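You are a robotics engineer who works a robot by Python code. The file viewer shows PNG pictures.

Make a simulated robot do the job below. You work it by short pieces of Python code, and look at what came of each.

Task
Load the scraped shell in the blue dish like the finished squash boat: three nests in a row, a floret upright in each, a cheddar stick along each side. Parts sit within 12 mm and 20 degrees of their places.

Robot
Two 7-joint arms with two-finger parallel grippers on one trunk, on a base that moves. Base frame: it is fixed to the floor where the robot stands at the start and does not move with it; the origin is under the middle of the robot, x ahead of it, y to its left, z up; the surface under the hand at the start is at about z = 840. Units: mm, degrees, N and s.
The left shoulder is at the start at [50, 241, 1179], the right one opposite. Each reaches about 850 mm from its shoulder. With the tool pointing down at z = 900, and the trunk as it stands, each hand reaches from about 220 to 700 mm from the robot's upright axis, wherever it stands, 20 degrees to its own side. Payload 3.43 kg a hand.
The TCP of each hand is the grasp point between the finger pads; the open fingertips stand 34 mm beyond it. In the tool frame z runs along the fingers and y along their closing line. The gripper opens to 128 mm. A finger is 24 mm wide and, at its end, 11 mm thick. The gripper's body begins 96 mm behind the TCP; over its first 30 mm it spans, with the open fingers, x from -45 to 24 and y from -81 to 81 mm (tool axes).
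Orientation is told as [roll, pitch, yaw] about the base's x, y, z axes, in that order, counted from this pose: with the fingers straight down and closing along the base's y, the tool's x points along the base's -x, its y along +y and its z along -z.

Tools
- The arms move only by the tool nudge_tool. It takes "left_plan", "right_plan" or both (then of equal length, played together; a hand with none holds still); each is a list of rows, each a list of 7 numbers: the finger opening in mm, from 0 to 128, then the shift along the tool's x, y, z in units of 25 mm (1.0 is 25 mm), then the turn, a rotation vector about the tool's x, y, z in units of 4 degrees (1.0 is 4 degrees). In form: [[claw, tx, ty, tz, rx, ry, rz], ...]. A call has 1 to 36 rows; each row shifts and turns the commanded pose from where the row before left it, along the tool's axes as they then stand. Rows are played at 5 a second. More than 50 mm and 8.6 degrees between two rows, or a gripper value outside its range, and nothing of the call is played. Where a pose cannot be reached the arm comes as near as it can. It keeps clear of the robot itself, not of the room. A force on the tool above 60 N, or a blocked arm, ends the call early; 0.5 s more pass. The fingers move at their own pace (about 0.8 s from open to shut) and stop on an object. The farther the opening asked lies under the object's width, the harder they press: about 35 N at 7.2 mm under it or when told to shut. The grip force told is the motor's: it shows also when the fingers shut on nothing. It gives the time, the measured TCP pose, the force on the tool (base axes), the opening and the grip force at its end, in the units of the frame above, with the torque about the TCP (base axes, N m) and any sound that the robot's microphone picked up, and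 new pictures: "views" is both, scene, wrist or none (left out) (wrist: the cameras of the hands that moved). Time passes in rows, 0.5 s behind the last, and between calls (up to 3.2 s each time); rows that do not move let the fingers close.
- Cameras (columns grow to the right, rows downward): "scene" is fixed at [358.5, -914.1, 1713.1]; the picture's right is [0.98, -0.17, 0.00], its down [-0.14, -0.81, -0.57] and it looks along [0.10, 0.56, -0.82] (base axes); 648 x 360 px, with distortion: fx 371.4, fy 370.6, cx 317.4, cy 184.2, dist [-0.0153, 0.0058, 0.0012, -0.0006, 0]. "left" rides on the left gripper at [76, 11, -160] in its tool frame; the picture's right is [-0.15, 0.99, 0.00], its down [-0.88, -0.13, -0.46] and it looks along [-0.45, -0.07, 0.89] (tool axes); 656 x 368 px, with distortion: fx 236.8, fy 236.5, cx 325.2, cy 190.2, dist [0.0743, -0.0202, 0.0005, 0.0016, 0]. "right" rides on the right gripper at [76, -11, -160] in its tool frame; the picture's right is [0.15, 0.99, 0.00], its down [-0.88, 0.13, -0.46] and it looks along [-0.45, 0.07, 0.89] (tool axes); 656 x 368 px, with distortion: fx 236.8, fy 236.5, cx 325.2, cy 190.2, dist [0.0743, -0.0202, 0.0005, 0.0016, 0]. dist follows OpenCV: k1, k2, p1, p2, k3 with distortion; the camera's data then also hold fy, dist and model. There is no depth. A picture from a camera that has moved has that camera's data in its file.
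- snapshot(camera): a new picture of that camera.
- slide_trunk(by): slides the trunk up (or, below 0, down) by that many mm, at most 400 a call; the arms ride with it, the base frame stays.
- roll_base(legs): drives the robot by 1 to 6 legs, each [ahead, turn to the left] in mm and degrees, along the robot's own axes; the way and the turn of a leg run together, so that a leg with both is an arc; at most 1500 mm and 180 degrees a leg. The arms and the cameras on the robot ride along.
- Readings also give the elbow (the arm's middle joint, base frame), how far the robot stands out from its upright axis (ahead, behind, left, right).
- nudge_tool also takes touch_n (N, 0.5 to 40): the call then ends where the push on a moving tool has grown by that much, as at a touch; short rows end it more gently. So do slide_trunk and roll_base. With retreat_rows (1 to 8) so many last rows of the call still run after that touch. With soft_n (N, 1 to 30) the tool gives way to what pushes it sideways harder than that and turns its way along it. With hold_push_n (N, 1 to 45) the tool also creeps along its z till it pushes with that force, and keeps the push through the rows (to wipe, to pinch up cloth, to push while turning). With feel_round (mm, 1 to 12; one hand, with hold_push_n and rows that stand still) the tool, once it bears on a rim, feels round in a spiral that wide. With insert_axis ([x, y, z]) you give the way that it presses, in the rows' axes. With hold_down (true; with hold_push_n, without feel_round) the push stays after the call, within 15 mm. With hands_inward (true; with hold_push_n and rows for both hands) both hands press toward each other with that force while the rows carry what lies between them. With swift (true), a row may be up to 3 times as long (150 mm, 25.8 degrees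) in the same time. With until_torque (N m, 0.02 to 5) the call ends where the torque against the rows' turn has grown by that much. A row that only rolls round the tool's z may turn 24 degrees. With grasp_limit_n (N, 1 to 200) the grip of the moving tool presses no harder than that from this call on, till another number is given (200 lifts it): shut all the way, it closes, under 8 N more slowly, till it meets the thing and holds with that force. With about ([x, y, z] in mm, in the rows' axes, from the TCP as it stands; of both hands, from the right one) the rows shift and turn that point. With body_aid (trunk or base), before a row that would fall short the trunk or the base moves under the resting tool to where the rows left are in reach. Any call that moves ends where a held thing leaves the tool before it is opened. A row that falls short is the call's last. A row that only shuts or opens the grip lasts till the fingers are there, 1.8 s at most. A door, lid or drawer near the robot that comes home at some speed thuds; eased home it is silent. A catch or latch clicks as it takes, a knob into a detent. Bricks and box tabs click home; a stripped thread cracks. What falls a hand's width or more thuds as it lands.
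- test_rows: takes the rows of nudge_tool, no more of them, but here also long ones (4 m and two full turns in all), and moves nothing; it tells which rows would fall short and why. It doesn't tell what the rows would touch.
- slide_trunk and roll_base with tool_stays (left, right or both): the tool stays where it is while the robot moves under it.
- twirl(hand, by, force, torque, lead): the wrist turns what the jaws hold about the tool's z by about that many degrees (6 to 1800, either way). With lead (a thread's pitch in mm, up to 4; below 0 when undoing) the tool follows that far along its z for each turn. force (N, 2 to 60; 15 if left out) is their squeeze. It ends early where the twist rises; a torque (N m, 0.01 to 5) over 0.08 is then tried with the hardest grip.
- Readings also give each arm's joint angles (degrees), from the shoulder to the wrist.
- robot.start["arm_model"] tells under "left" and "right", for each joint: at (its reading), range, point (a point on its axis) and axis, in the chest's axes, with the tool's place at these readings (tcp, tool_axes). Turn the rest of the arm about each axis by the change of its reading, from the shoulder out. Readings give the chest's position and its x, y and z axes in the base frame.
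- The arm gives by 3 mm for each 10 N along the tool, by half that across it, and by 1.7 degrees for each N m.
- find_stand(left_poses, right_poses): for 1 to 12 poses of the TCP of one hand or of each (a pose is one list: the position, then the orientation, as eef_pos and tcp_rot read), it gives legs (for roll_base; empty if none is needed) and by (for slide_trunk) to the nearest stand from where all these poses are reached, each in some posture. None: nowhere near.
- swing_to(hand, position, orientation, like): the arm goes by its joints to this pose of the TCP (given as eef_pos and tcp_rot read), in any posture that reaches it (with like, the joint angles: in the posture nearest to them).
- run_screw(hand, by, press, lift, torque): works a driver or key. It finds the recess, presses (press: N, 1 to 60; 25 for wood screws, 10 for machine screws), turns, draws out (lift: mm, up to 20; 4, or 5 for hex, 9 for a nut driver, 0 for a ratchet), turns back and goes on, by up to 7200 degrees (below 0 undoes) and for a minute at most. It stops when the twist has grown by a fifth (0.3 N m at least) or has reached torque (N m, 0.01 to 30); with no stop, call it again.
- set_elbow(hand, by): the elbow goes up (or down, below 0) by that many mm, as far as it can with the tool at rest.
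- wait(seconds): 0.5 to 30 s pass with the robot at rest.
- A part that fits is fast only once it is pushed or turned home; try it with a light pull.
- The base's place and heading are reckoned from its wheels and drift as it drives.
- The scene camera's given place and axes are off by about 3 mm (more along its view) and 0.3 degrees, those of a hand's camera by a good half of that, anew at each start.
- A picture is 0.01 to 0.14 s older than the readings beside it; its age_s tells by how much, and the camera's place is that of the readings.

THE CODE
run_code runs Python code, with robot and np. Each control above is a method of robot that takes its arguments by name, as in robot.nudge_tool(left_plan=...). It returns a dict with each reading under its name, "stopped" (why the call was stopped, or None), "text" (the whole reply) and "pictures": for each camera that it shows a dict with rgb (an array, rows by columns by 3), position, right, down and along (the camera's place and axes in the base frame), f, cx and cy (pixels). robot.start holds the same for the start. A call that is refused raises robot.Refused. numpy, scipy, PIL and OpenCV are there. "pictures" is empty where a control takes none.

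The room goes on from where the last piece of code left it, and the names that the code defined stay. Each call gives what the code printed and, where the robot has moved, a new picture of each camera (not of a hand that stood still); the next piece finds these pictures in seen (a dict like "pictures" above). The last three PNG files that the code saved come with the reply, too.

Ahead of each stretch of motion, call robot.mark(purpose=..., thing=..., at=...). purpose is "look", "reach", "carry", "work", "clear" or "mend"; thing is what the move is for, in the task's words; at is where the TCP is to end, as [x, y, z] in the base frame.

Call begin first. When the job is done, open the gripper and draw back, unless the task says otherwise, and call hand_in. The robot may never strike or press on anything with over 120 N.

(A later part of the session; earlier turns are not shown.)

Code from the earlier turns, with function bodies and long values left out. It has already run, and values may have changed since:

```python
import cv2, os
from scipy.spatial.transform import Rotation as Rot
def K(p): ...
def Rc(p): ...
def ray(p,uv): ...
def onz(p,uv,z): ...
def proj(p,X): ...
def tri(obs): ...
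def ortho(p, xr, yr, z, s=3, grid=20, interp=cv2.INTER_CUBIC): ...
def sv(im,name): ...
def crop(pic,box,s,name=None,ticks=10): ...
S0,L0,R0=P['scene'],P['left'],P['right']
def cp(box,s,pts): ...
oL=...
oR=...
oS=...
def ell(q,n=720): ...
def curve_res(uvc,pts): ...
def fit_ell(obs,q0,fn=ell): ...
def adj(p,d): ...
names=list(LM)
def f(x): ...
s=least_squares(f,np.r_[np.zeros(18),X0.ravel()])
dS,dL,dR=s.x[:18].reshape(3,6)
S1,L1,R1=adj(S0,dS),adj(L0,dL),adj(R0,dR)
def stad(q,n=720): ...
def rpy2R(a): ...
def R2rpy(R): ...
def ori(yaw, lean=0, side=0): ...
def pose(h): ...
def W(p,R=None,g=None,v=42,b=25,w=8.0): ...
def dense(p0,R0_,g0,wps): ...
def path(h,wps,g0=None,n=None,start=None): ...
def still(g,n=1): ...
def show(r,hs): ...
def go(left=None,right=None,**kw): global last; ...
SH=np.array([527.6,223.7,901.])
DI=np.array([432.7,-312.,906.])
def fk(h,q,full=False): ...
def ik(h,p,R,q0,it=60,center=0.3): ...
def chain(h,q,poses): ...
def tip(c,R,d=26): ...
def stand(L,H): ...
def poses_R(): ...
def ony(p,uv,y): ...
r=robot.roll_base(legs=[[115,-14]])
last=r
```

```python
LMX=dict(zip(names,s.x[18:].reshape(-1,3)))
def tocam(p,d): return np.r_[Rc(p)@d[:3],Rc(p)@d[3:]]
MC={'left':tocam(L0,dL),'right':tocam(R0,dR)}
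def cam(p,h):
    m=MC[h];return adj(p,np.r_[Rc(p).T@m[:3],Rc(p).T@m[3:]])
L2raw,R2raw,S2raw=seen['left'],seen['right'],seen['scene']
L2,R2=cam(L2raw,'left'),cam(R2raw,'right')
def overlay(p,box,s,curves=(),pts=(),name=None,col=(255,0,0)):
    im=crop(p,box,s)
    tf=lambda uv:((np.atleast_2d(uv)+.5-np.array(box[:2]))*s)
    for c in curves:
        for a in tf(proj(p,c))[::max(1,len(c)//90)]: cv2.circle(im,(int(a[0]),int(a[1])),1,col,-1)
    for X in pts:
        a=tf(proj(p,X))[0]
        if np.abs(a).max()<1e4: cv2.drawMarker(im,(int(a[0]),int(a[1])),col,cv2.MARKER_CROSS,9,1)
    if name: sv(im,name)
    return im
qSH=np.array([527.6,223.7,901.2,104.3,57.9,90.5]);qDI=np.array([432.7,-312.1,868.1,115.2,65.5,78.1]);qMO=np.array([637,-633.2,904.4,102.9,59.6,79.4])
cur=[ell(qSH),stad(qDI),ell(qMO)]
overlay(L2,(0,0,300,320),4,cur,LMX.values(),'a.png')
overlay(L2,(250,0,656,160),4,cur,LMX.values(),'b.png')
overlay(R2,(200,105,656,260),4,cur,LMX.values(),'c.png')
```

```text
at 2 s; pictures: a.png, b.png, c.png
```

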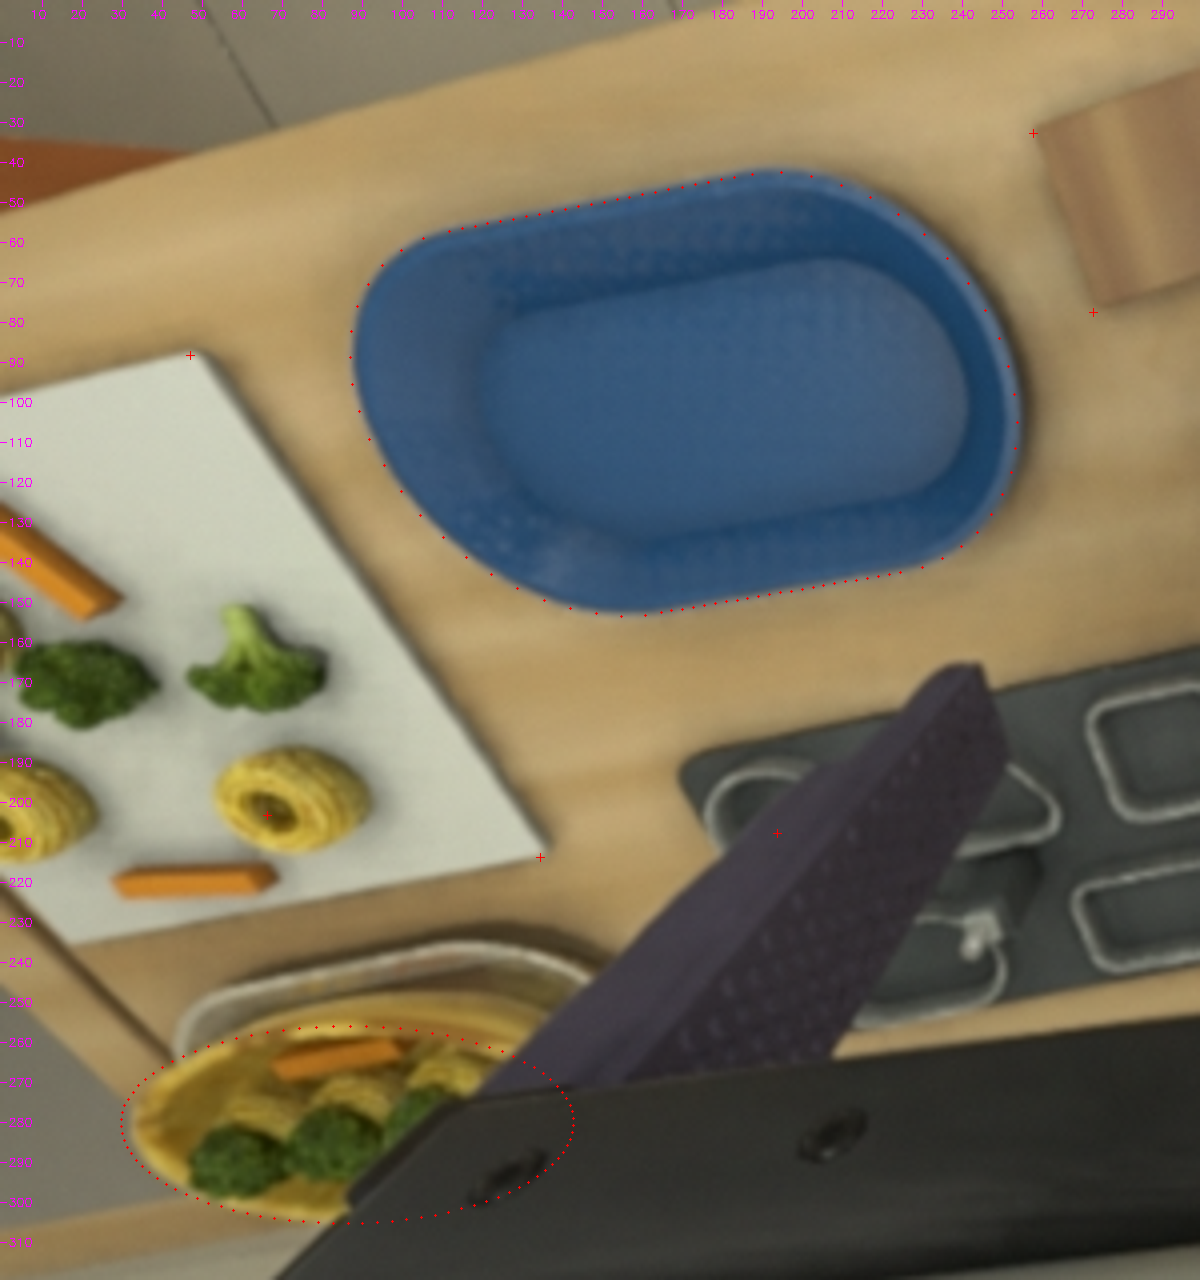

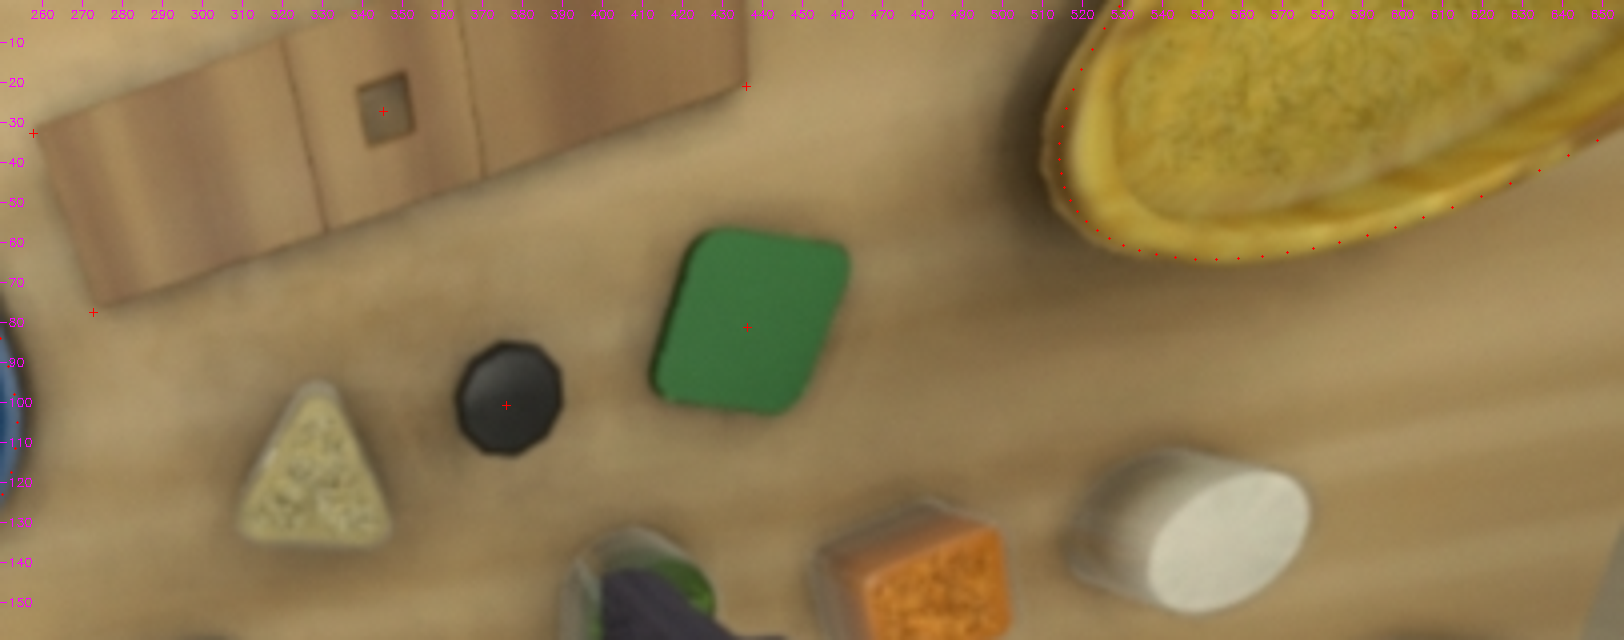

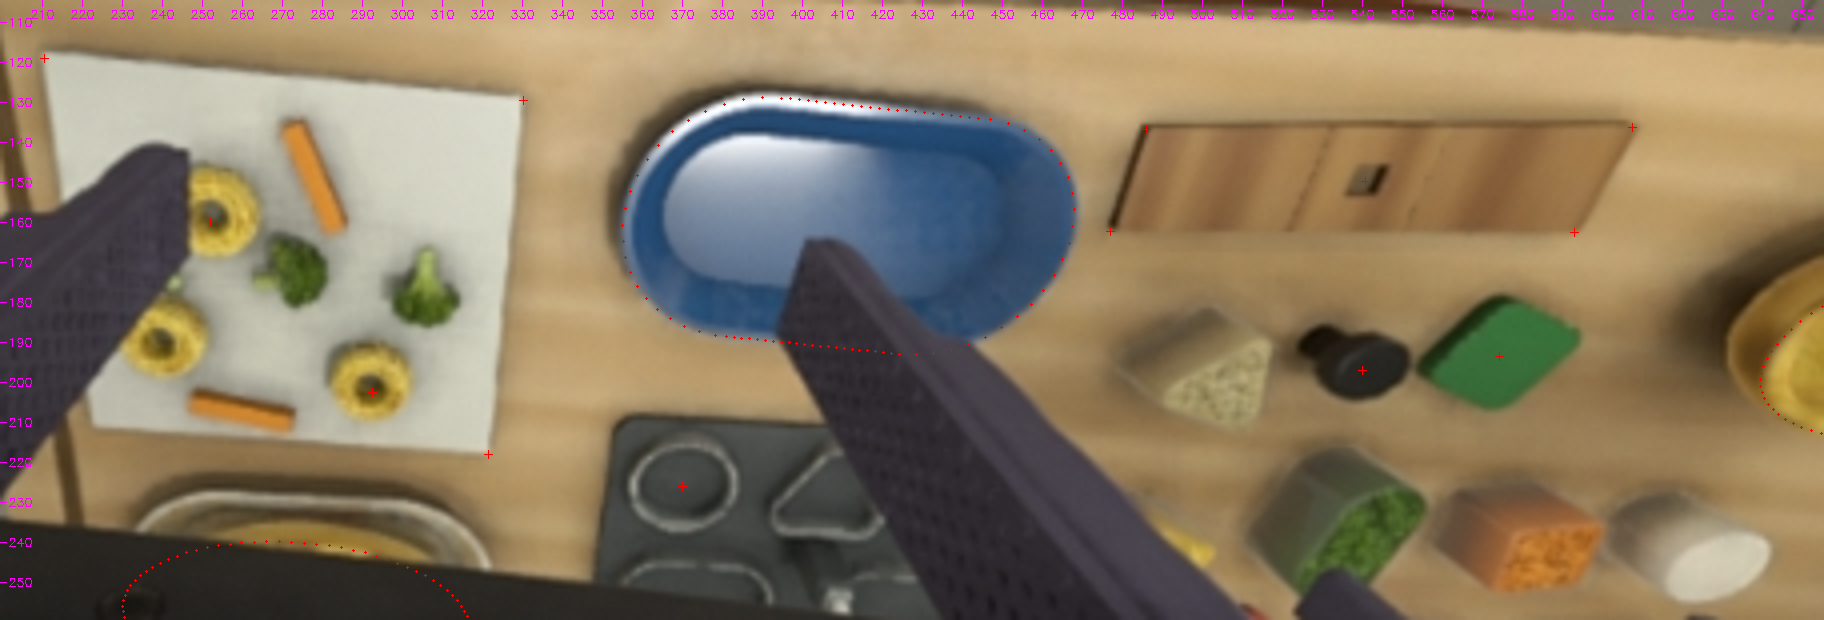

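```python
LEAN=30
Rg=ori(90.5,LEAN);Rp=ori(78.1,LEAN)
g=tip(SH,Rg,12);pl=tip(DI,Rp,12)
pre=g-Rg[:,2]*62
rows=path('left',[W(pre,Rg,v=400,w=80),W(g,v=400),W(g+[0,0,80],v=400),W(pl+[0,0,70],Rp,v=400),W(pl,v=400)],n=34)
t=robot.test_rows(left_plan=rows)['text'];print(t)
if 'short' not in t:
    rows=path('left',[W(pre+[0,-20,45],ori(78,26),b=40),W(pre,Rg)])
    print(len(rows),robot.test_rows(left_plan=rows)['text'])
    robot.mark(purpose='reach',thing='scraped shell',at=list(g))
    go(left=rows);print(pre)
```

```text
every row is in reach
16 every row is in reach
t 5.2 stopped None
left [526.4, 261.7, 963.0] [0.1, 30.1, 90.6] F [-0.1, -0.1, 0.8] M [-0.04, 0.0, 0.03] w 128.2 gf 0.1 q [85.3, 100.7, -87.2, 118.0, -63.7, 72.9, -62.7]
  > left joints allow a turn about the tool's z of: [110.0, -230.0]
[527.27711819 260.69859115 965.08587988]
at 5 s; pictures: scene, left
```

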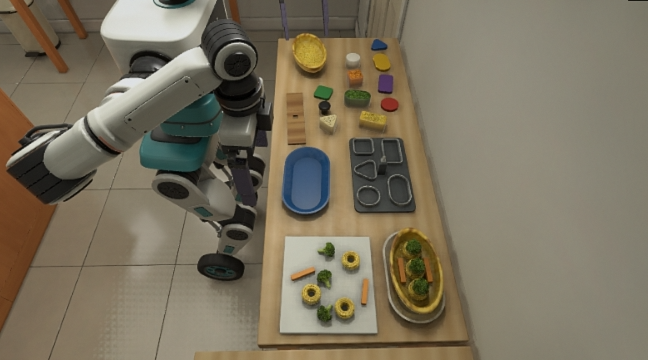

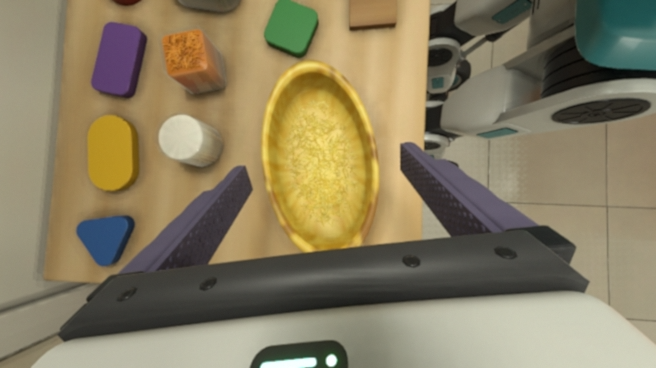

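```python
L3=cam(seen['left'],'left')
overlay(L3,(230,45,430,265),5,[ell(qSH)],[],'a.png')
sv(ortho(L3,(450,610),(100,350),901,4),'b.png')
# finger tip check
p,R=pose('left')
ft=[p+R@np.array([x,y,34]) for x in (-12,12) for y in (-64.1,64.1)]
overlay(L3,(220,125,440,215),6,[],ft,'c.png')
```

```text
at 5 s; pictures: a.png, b.png, c.png
```

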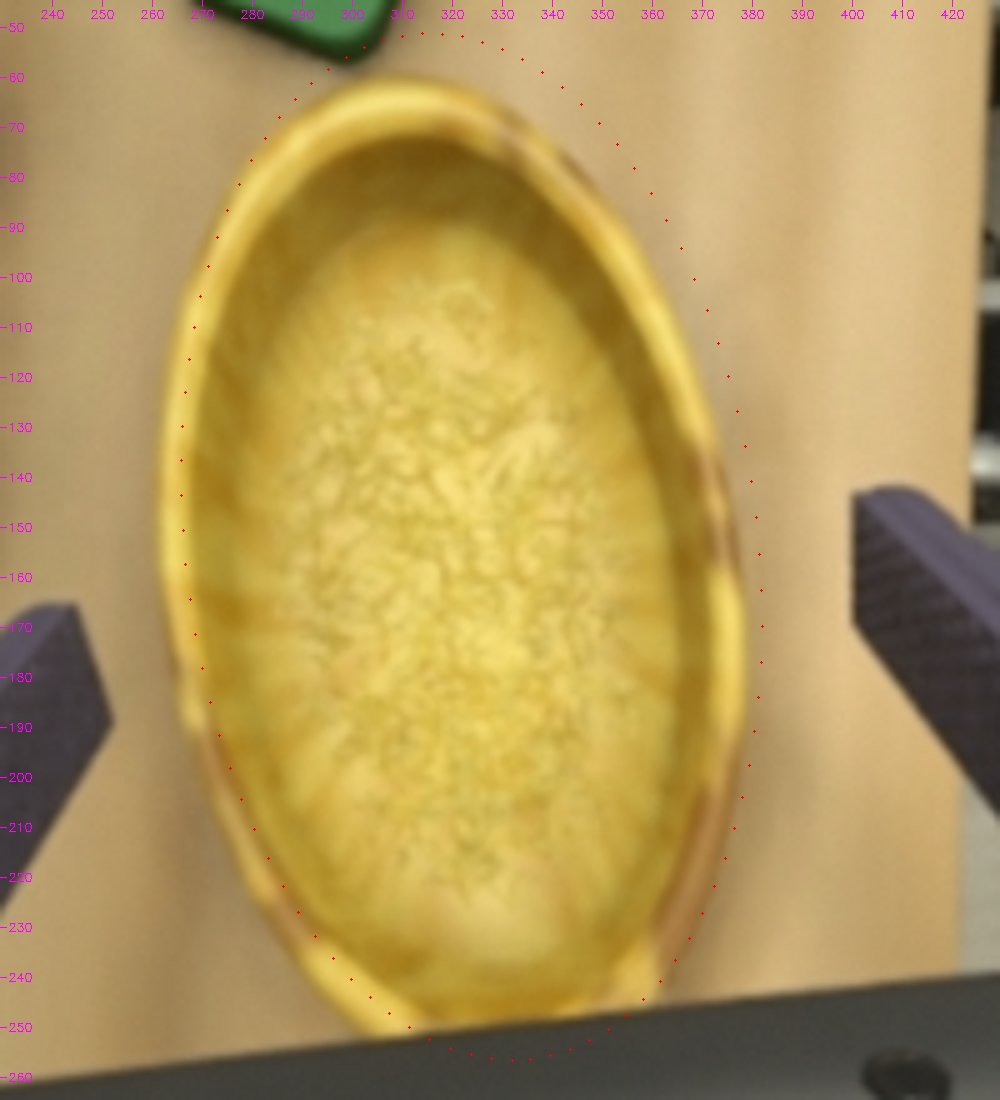

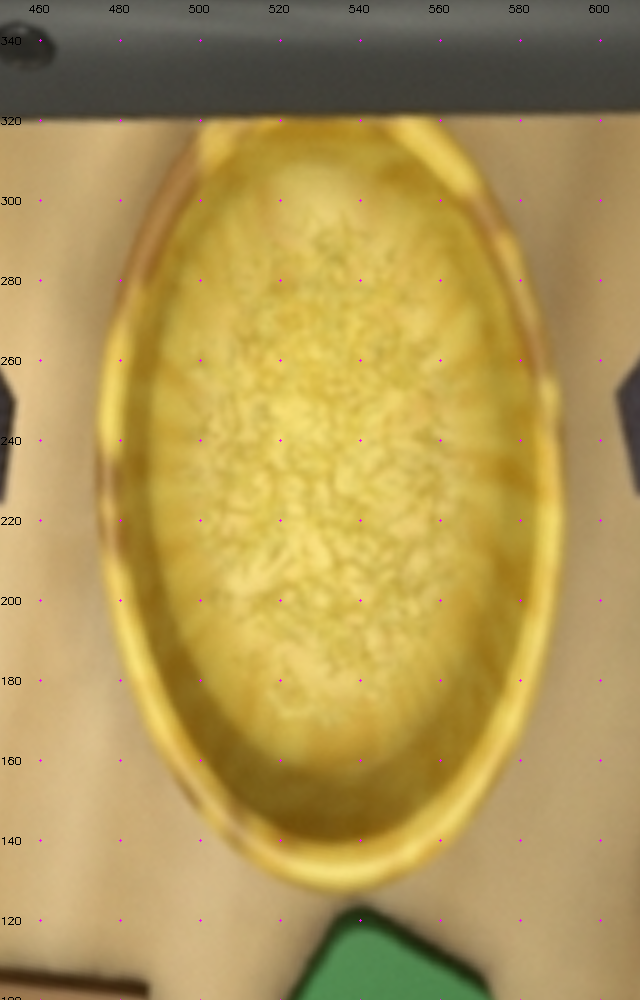

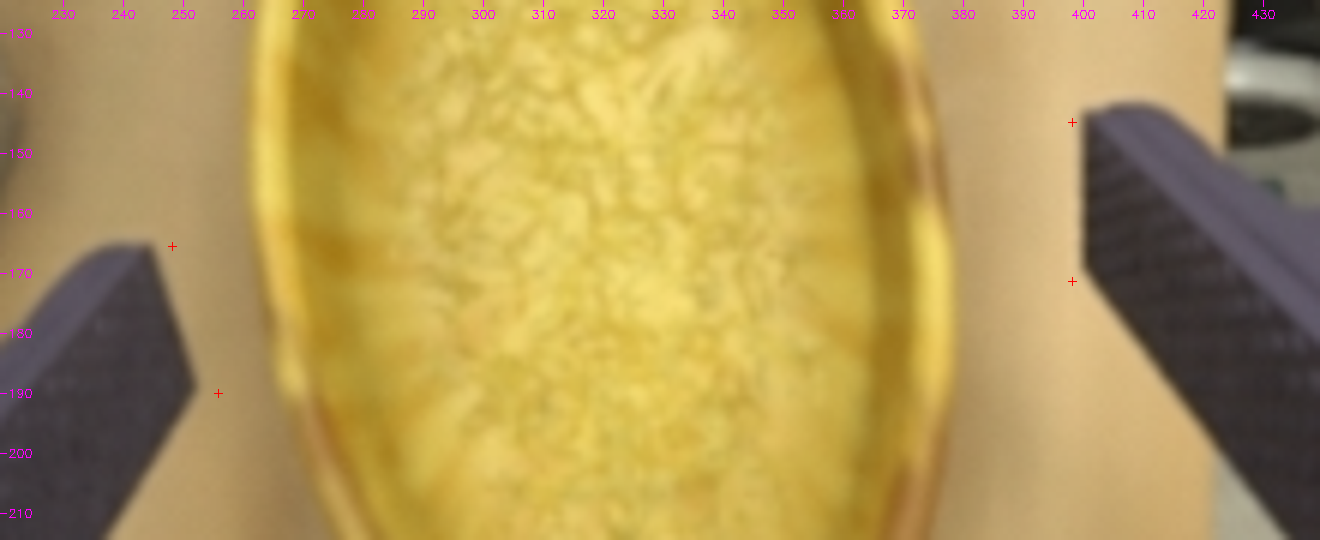

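```python
S3=adj(seen['scene'],dS)
o3=cp((230,45),5,[(410,74),(330,90),(260,150),(205,255),(172,380),(158,490),(165,610),(190,740),(240,870),(300,975),(360,1030),(670,975),(720,850),(744,720),(743,600),(720,450),(670,300),(600,190),(510,110)])
o2=cp((250,0),4,[(1068,140),(1080,195),(1130,245),(1220,261),(1330,250),(1450,212),(1550,168),(1612,135),(1085,70),(1115,10)])
for nm,ob in (('L3+S',[(L3,o3),(S1,oS)]),('L3+L2',[(L3,o3),(L2,o2)]),('L3+L1',[(L3,o3),(L1,oL)]),('all',[(L3,o3),(L2,o2),(L1,oL),(R1,oR),(S1,oS)])):
    q,e=fit_ell(ob,[532,230,896,104,58,91]);print(nm,q.round(1),e)
for z in (890,895,900):
    q,e=fit_ell([(L3,o3)],[532,230,104,58,91],lambda q:ell(np.array([q[0],q[1],z,q[2],q[3],q[4]])));print(z,q.round(1),e)
q,e=fit_ell([(L3,o3),(L2,o2),(L1,oL),(R1,oR),(S1,oS)],[532,230,896,104,58,91])
overlay(S3,(280,20,350,90),12,[ell(q)],[],'a.png')
for uv in cp((220,125),6,[(150,245),(197,387),(1084,113),(1084,266)]):
    d=R.T@ray(L3,uv)[0];o=R.T@(L3['position']-p);print('tip',(o+d*(34-o[2])/d[2]).round(1))
```

```text
L3+S [532.7 228.8 894.9 105.8  59.8  91.2] 0.5532549949931731
L3+L2 [531.7 229.4 896.6 105.4  58.7  90.3] 1.509787989319034
L3+L1 [533.  228.5 892.  107.6  60.4  91.3] 0.5854789738431724
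all [531.3 229.1 895.9 104.9  59.2  90.4] 1.218864801546857
890 [533.2 227.9 108.   61.1  91.3] 0.3925054654215634
895 [532.8 228.8 105.9  59.9  91.3] 0.39250546548198156
900 [532.4 229.8 103.7  58.6  91.3] 0.3925054654226042
tip [ 12.7 -67.2  34. ]
tip [-10.5 -67.1  34. ]
tip [13.1 65.6 34. ]
tip [-9.8 65.7 34. ]
at 5 s; pictures: a.png
```

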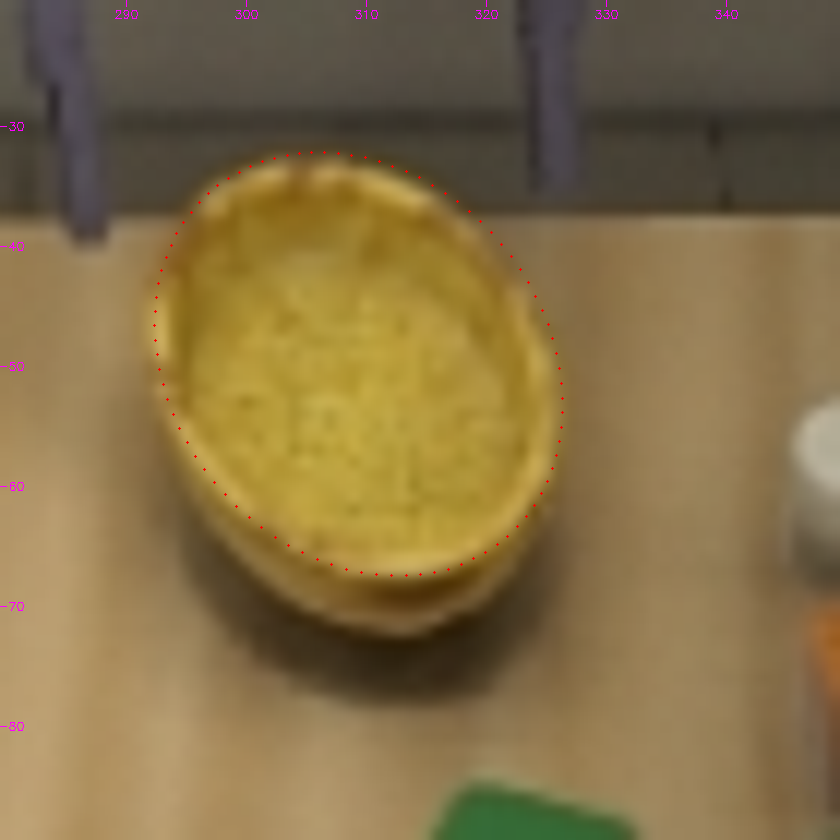

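```python
SH=np.array([531.9,230.,896.]);Rg=ori(91.3,LEAN)
g=tip(SH,Rg,12)
rows=path('left',[W(g-Rg[:,2]*45,Rg,v=12,b=8),W(g,v=10)])
r=go(left=rows,touch_n=6,views='wrist');print(g)
L4=cam(r['pictures']['left'],'left')
if r['stopped'] is None:
    r=go(left=still(100,1),grasp_limit_n=18)
crop(L4,(200,20,450,270),4,'a.png');
```

```text
t 8.1 stopped None
left [532.3, 234.4, 909.0] [-0.1, 29.9, 91.1] F [-0.5, 0.4, 0.0] M [-0.01, 0.0, -0.01] w 128.2 gf 0.0 q [79.4, 95.8, -92.4, 118.4, -68.7, 61.3, -61.4]
  > left joints allow a turn about the tool's z of: [110.0, -230.0]
[531.763876   235.99845566 906.39230485]
t 9.1 stopped None
left [533.1, 234.8, 909.8] [-0.1, 30.0, 91.2] F [-0.2, -0.3, -0.1] M [-0.03, -0.02, 0.03] w 119.4 gf 17.5 q [79.4, 95.9, -92.3, 118.5, -68.7, 61.2, -61.2]
  > left joints allow a turn about the tool's z of: [110.0, -230.0]
at 9 s; pictures: scene, left, a.png
```

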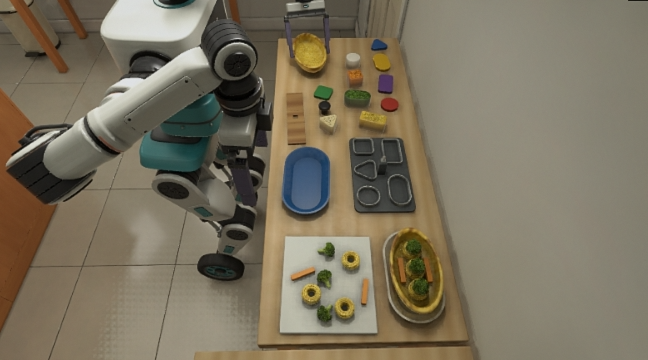

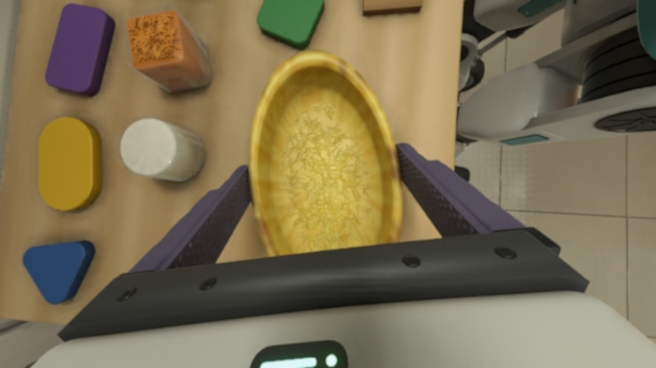

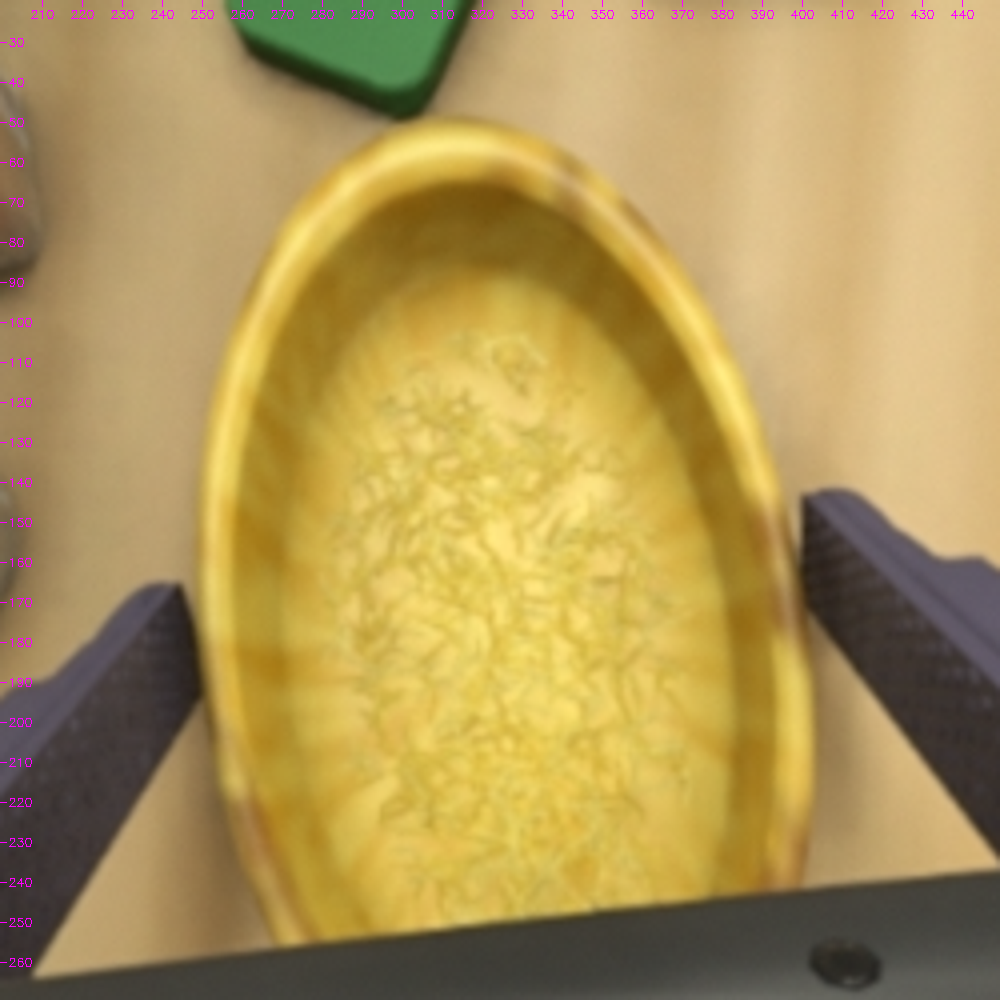

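```python
CMD={'left':(g+np.array([.9,-1,2.1]),Rg.copy()),'right':pose('right')}
def integ(start,rows):
    p,R=start;p=p.copy()
    for w in rows:
        p=p+R@np.array(w[1:4])*25;R=R@Rot.from_rotvec(np.radians(np.array(w[4:7])*4)).as_matrix()
    return p,R
_go=go
def go(left=None,right=None,**kw):
    r=_go(left=left,right=right,**kw)
    for h,rows in (('left',left),('right',right)):
        if rows is not None:
            CMD[h]=integ(CMD[h],rows) if r['stopped'] is None else pose(h)
            p,R=pose(h);print('  err',h,(p-CMD[h][0]).round(1),np.degrees(Rot.from_matrix(R@CMD[h][1].T).as_rotvec()).round(1))
    return r
def pth(h,wps,**k): return path(h,wps,start=CMD[h],**k)
p,R=pose('left');offS=R.T@(SH-p);print(offS)
DI=np.array([432.,-311.5,901.]);Rp=ori(78.1,LEAN)
pl=DI-Rp@offS
rows=pth('left',[W(CMD['left'][0]+[0,0,80],v=25,b=45),W(pl+[0,0,80],Rp,b=45),W(pl+[0,0,32],v=20)])
print(len(rows),robot.test_rows(left_plan=rows)['text'])
robot.mark(purpose='carry',thing='scraped shell',at=list(pl))
r=go(left=rows)
```

```text
[-2.76575374  1.32528308 14.33576754]
20 every row is in reach
t 13.5 stopped None
left [432.5, -307.1, 947.0] [-0.1, 30.1, 78.2] F [0.4, 0.4, -2.7] M [0.02, 0.01, 0.02] w 119.4 gf 16.6 q [89.1, -2.2, -92.7, 88.5, -92.7, 57.3, 3.5]
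  > left joints allow a turn about the tool's z of: [170.0, -170.0]
  err left [-1.8  0.   0.2] [-0.1 -0.1  0.2]
at 14 s; pictures: scene, left
```

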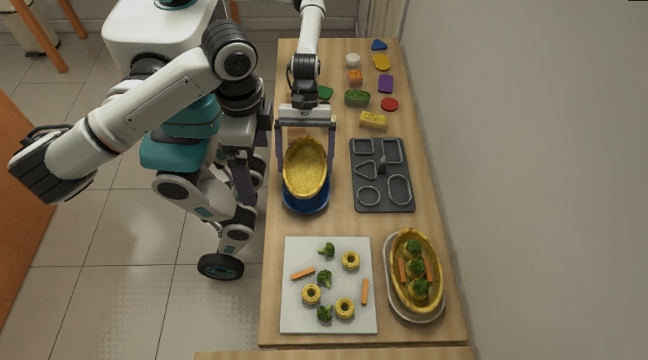

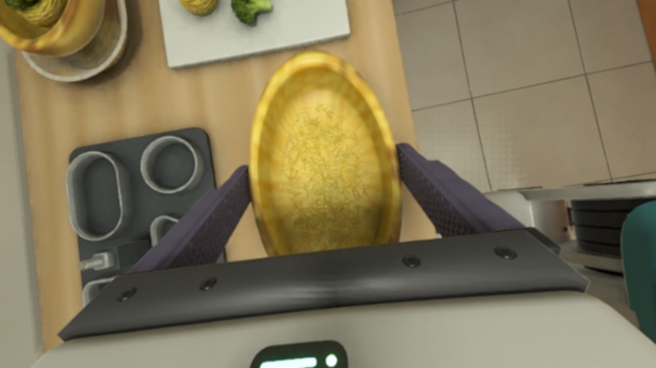

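```python
p,R=pose('left');c=p+R@offS;print(c)
S4=adj(seen['scene'],dS);L5=cam(seen['left'],'left')
qq=np.array([*c,105,59.6,78.2])
overlay(S4,(265,115,350,225),9,[ell(qq),stad(qDI)],[],'a.png')
overlay(L5,(140,0,420,260),4,[ell(qq),stad(qDI)],LMX.values(),'b.png');
```

```text
[ 430.24606695 -311.53060447  933.2083529 ]
at 14 s; pictures: a.png, b.png
```

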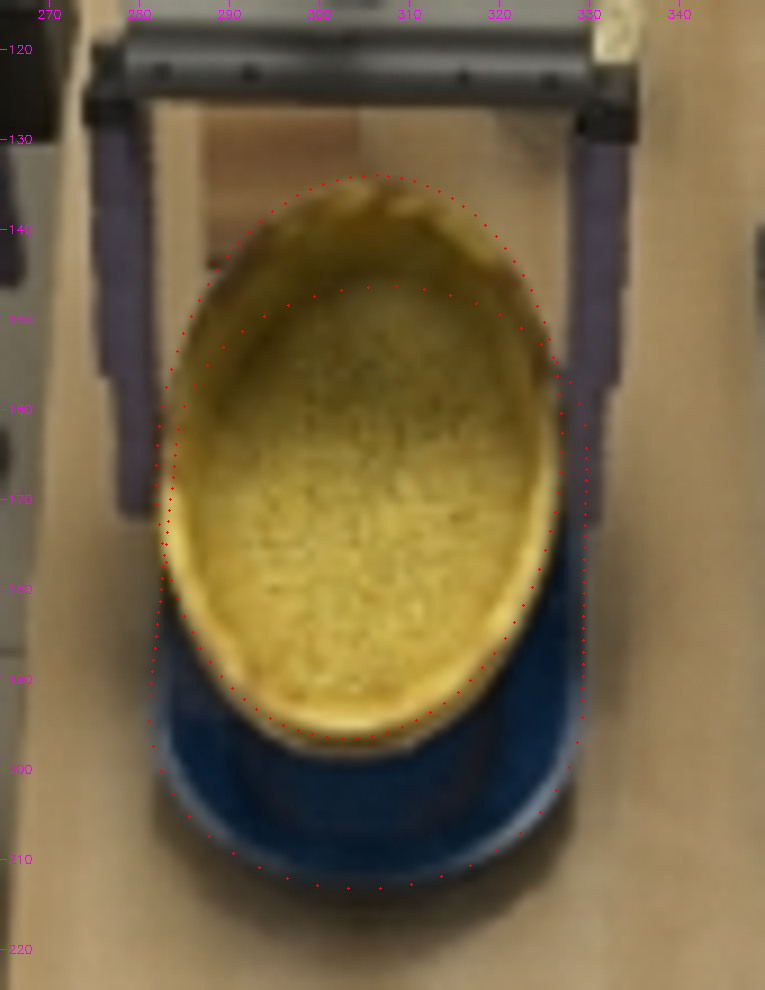

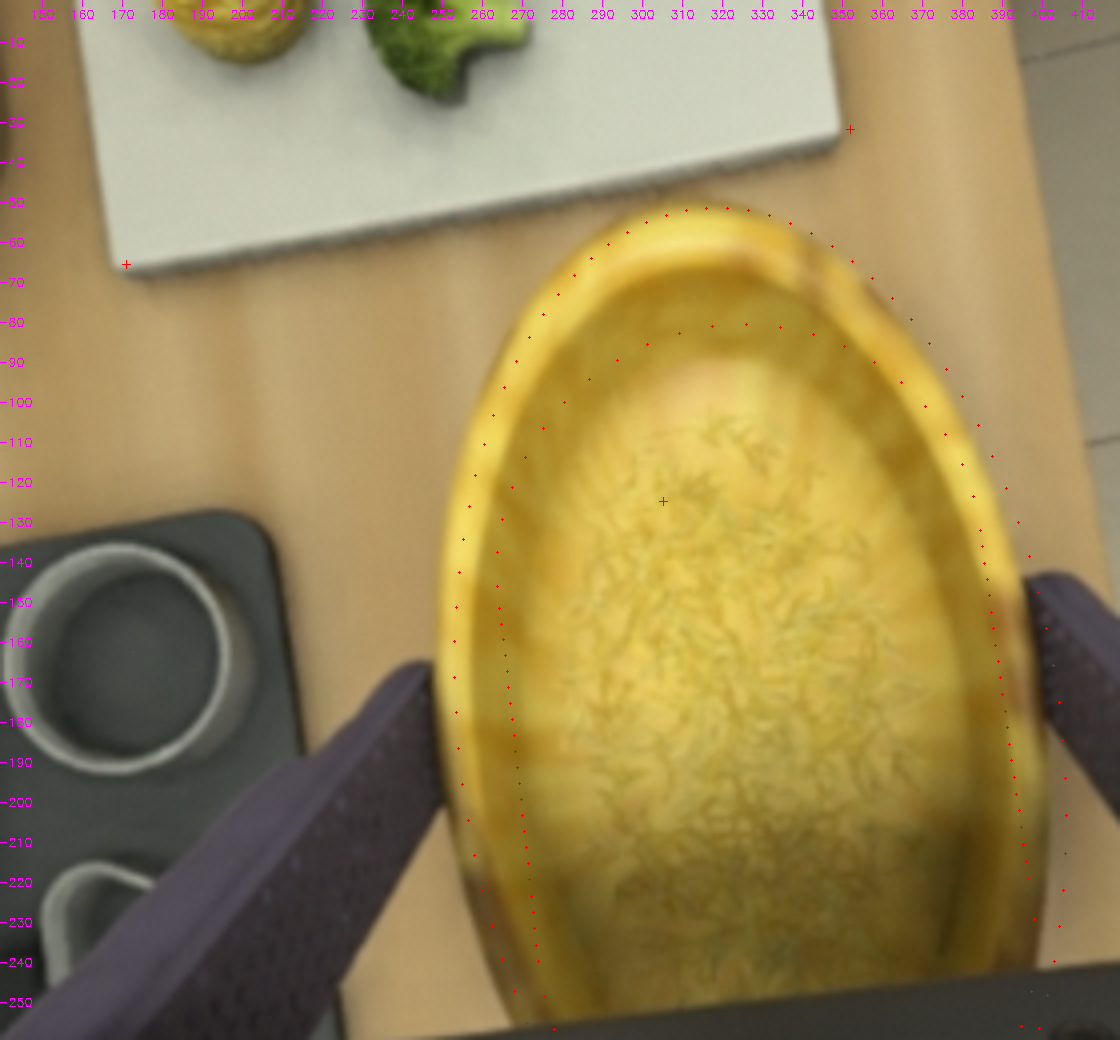

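```python
c0=CMD['left'][0]
r=go(left=pth('left',[W(c0+[2.2,0,-15],v=5,b=5),W(c0+[2.2,0,-38],v=4)]),touch_n=3)
p,R=pose('left');print(p+R@offS)
```

```text
t 16.1 stopped stopped in row 10 (left hand): the force on the tool changed by as much as was asked; the commanded pose now lies on the row's line, as far along as the tool got
left [436.8, -308.9, 913.9] [-0.1, 30.1, 78.2] F [-1.3, 0.0, -2.7] M [0.03, 0.0, -0.02] w 119.4 gf 17.3 q [86.0, -2.5, -95.1, 86.9, -95.1, 54.8, 2.4]
  > left joints allow a turn about the tool's z of: [170.0, -170.0]
  > stopped in row 10 (left hand): the force on the tool changed by as much as was asked; the commanded pose now lies on the row's line, as far along as the tool got
  err left [0. 0. 0.] [0. 0. 0.]
[ 434.54606695 -313.33060447  900.1083529 ]
at 16 s; pictures: scene, left
```

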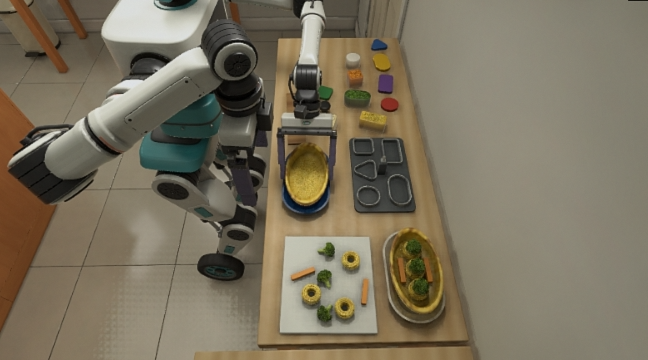

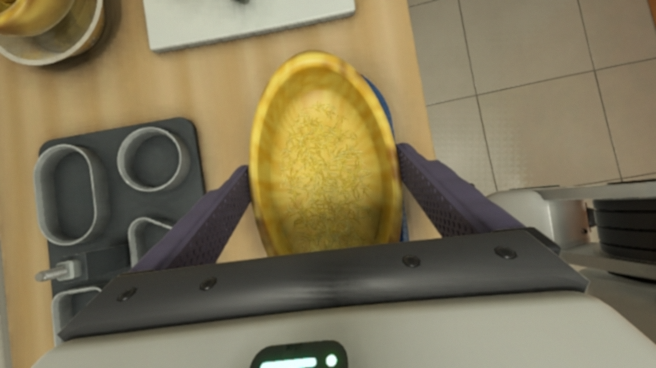

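```python
p,R=CMD['left']
park=np.array([485,-40,1020.])
rows=pth('left',[W(p-R[:,2]*45,g=128,v=15,b=15),W(park,ori(78.1,55))],g0=128)
print(len(rows),robot.test_rows(left_plan=rows)['text'])
robot.mark(purpose='clear',thing='scraped shell',at=list(park))
r=go(left=still(128,2)+rows)
```

```text
12 every row is in reach
t 19.6 stopped None
left [485.4, -39.9, 1022.3] [0.2, 54.9, 78.1] F [0.3, 0.5, 0.7] M [-0.02, 0.01, 0.01] w 128.3 gf 0.2 q [74.2, 63.7, -75.4, 126.2, -65.0, 46.8, -38.0]
  > left joints allow a turn about the tool's z of: [140.0, -260.0]
  err left [0.4 0.1 2.3] [ 0.1  0.1 -0.2]
at 20 s; pictures: scene, left
```

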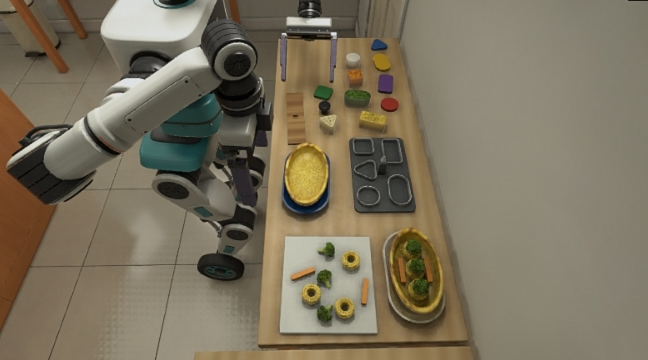

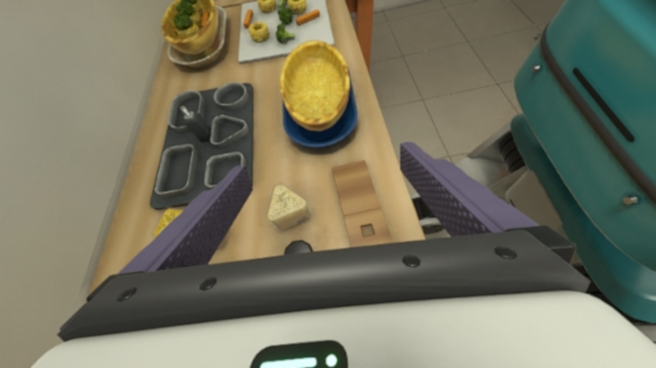

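```python
S5=adj(seen['scene'],dS);L6=cam(seen['left'],'left')
qq=np.array([434.5,-313.3,900,105,59.6,78.2])
a=overlay(S5,(270,130,345,220),9,[ell(qq),stad(qDI)],[])
b=overlay(L6,(270,30,370,150),7,[ell(qq),stad(qDI)],[])
H_=max(a.shape[0],b.shape[0]);pad=lambda im,H_:np.pad(im,((0,H_-im.shape[0]),(0,0),(0,0)))
sv(np.hstack([pad(a,H_),pad(b,H_)]),'a.png')
sv(np.hstack([ortho(p,(340,560),(-730,-490),874,2.6) for p in (S5,R2,L2)]),'b.png')
# robot-frame model after the drive
OB=np.array([115.1,-13.4,0]);RB=Rot.from_euler('z',-13.86,degrees=True).as_matrix()
def fkw(h,q):
    p,R=fk(h,q);return OB+RB@p,RB@R
def ikw(h,p,R,q0,it=80): return ik(h,RB.T@(np.array(p,float)-OB),RB.T@R,q0,it)
q0=np.array(last['right_joint angles']);print(fkw('right',q0)[0],last['right_eef_pos'])
q1,ep,er,el=ikw('right',[500,-571,975],ori(-40),[86,62,-92,79,-91,84,-138]);print(q1.round(),ep,er)
for u in np.linspace(0,1,9):
    p,R=fkw('right',q0+(q1-q0)*u);print(p.round(),R[:,2].round(2))
```

```text
[ 315.82940591 -479.55356315 1182.91972912] [314.8, -480.0, 1178.5]
[  98.   62.  -96.   76.  -87.   92. -139.] 2.604892696897332e-13 1.5172016468802877e-14
[ 316. -480. 1183.] [-0. -0. -1.]
[ 318. -517. 1156.] [ 0.06  0.1  -0.99]
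[ 328. -543. 1120.] [ 0.11  0.19 -0.97]
[ 347. -557. 1079.] [ 0.14  0.27 -0.95]
[ 375. -559. 1039.] [ 0.14  0.31 -0.94]
[ 408. -555. 1006.] [ 0.11  0.31 -0.94]
[ 442. -550.  981.] [ 0.07  0.27 -0.96]
[ 473. -553.  970.] [ 0.03  0.16 -0.99]
[ 500. -571.  975.] [ 0. -0. -1.]
at 20 s; pictures: a.png, b.png
```

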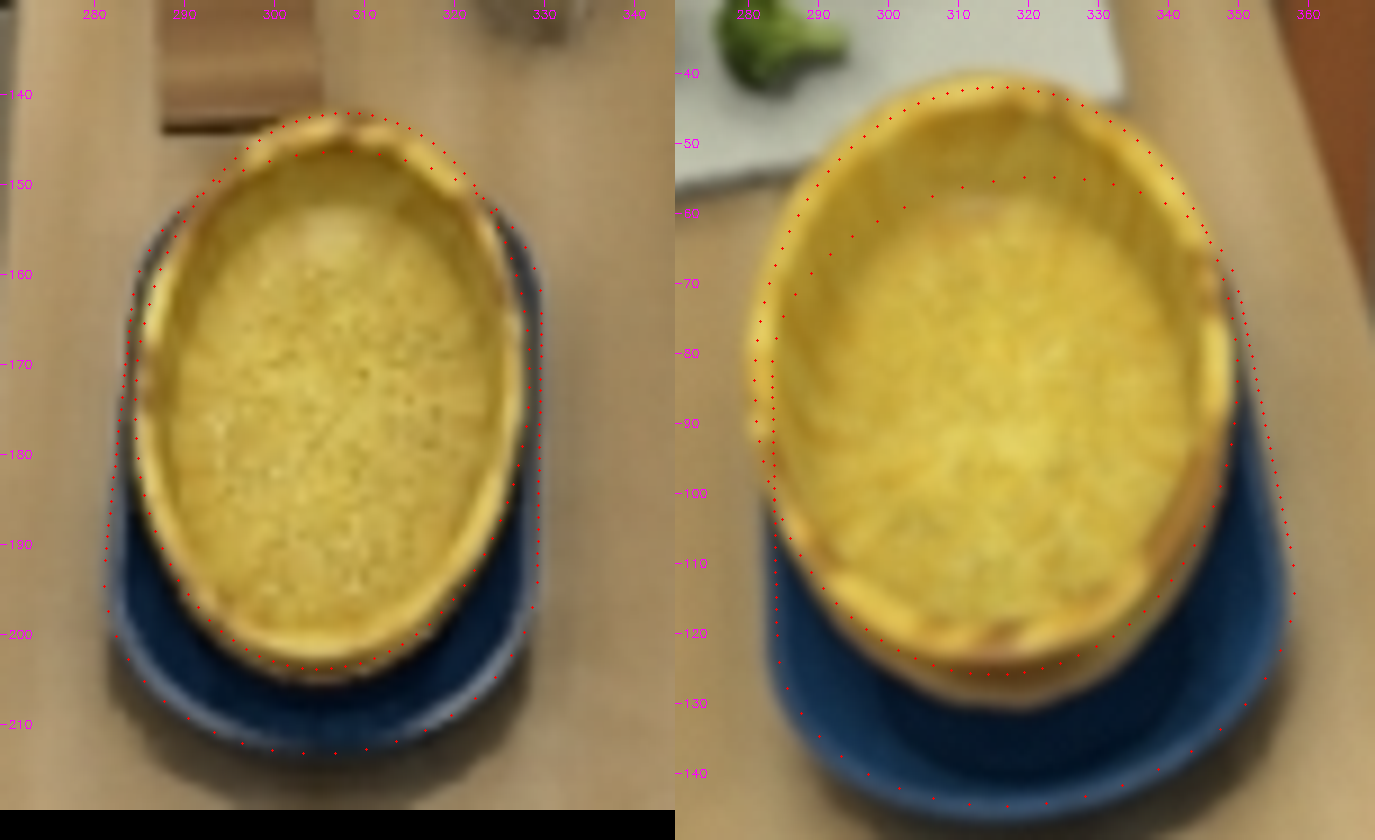

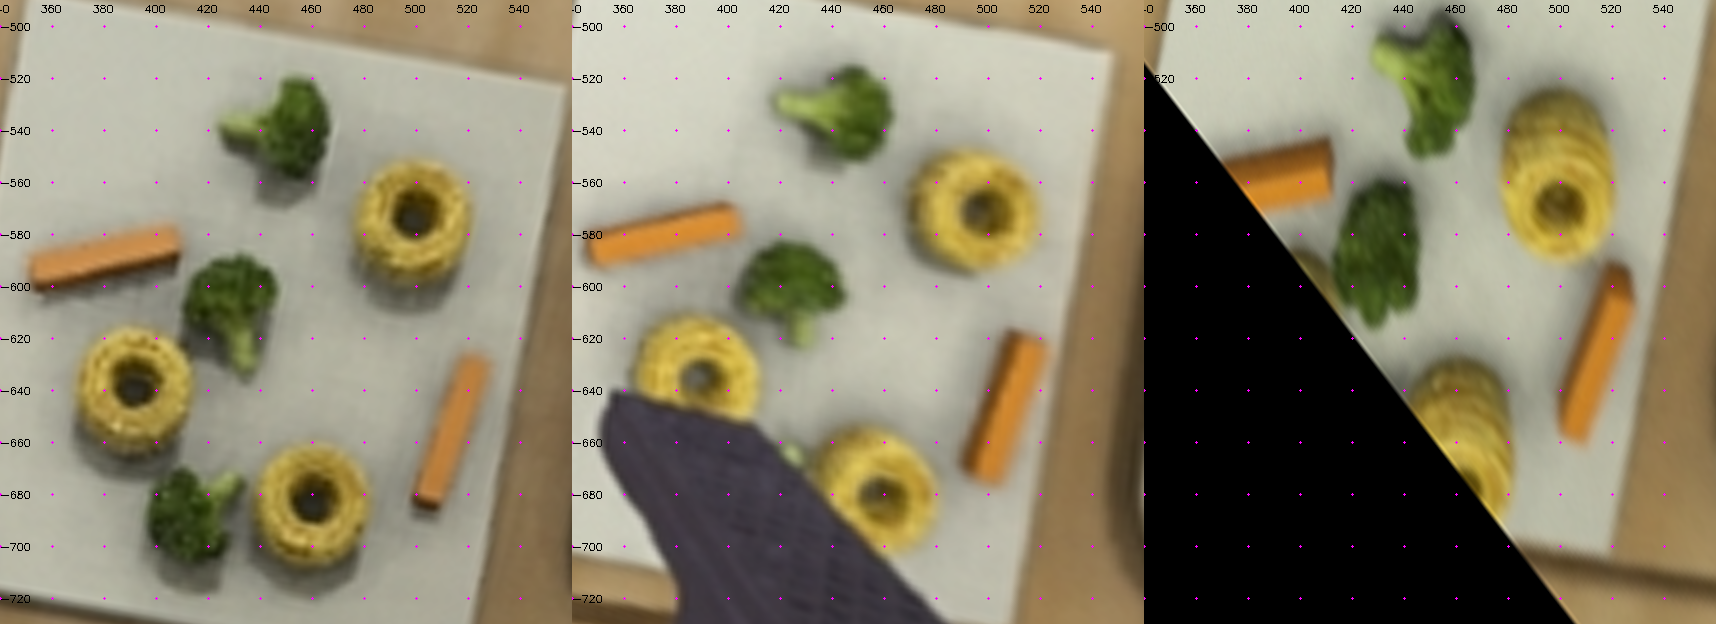

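```python
q1,ep,er,el=ikw('right',[500,-570,965],ori(-30),[86,62,-92,79,-91,84,-138]);print(q1.round())
robot.mark(purpose='reach',thing='nest',at=[500,-570,897])
r=robot.swing_to(hand='right',position=[500,-570,965],orientation=[0,0,-30],like=[float(v) for v in q1]);last=r;show(r,['right'])
CMD['right']=(np.array([500,-570,965.]),ori(-30))
```

```text
[  96.   62.  -95.   77.  -87.   91. -149.]
t 23.6 stopped None
right [500.6, -569.9, 966.0] [0.1, 0.2, -30.2] F [0.4, 0.8, 0.1] M [-0.01, -0.02, 0.0] w 127.9 gf 0.1 q [91.1, 61.5, -87.4, 75.9, -90.1, 93.7, -149.4]
at 24 s; pictures: scene, right
```

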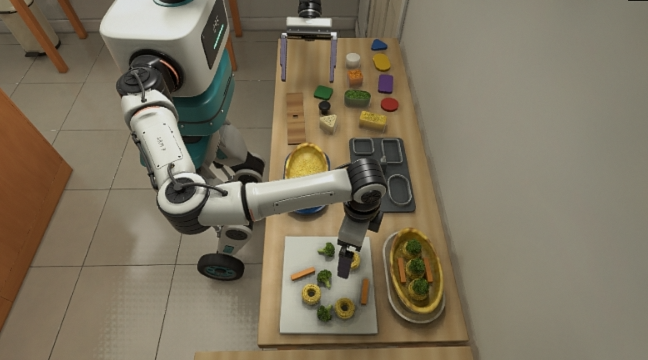

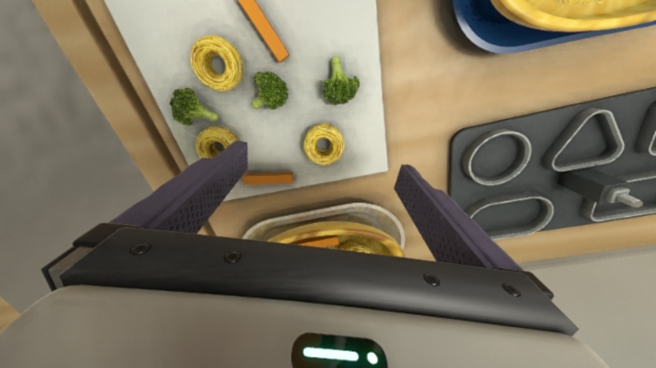

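```python
R3raw=seen['right'];R3=cam(R3raw,'right')
overlay(R3,(155,0,400,195),6,[],LMX.values(),'a.png')
sv(np.hstack([ortho(R3,(340,560),(-730,-490),z,3.5) for z in (862,874)]),'b.png')
crop(R3,(220,125,440,215),6,'c.png');
```

```text
at 24 s; pictures: a.png, b.png, c.png
```

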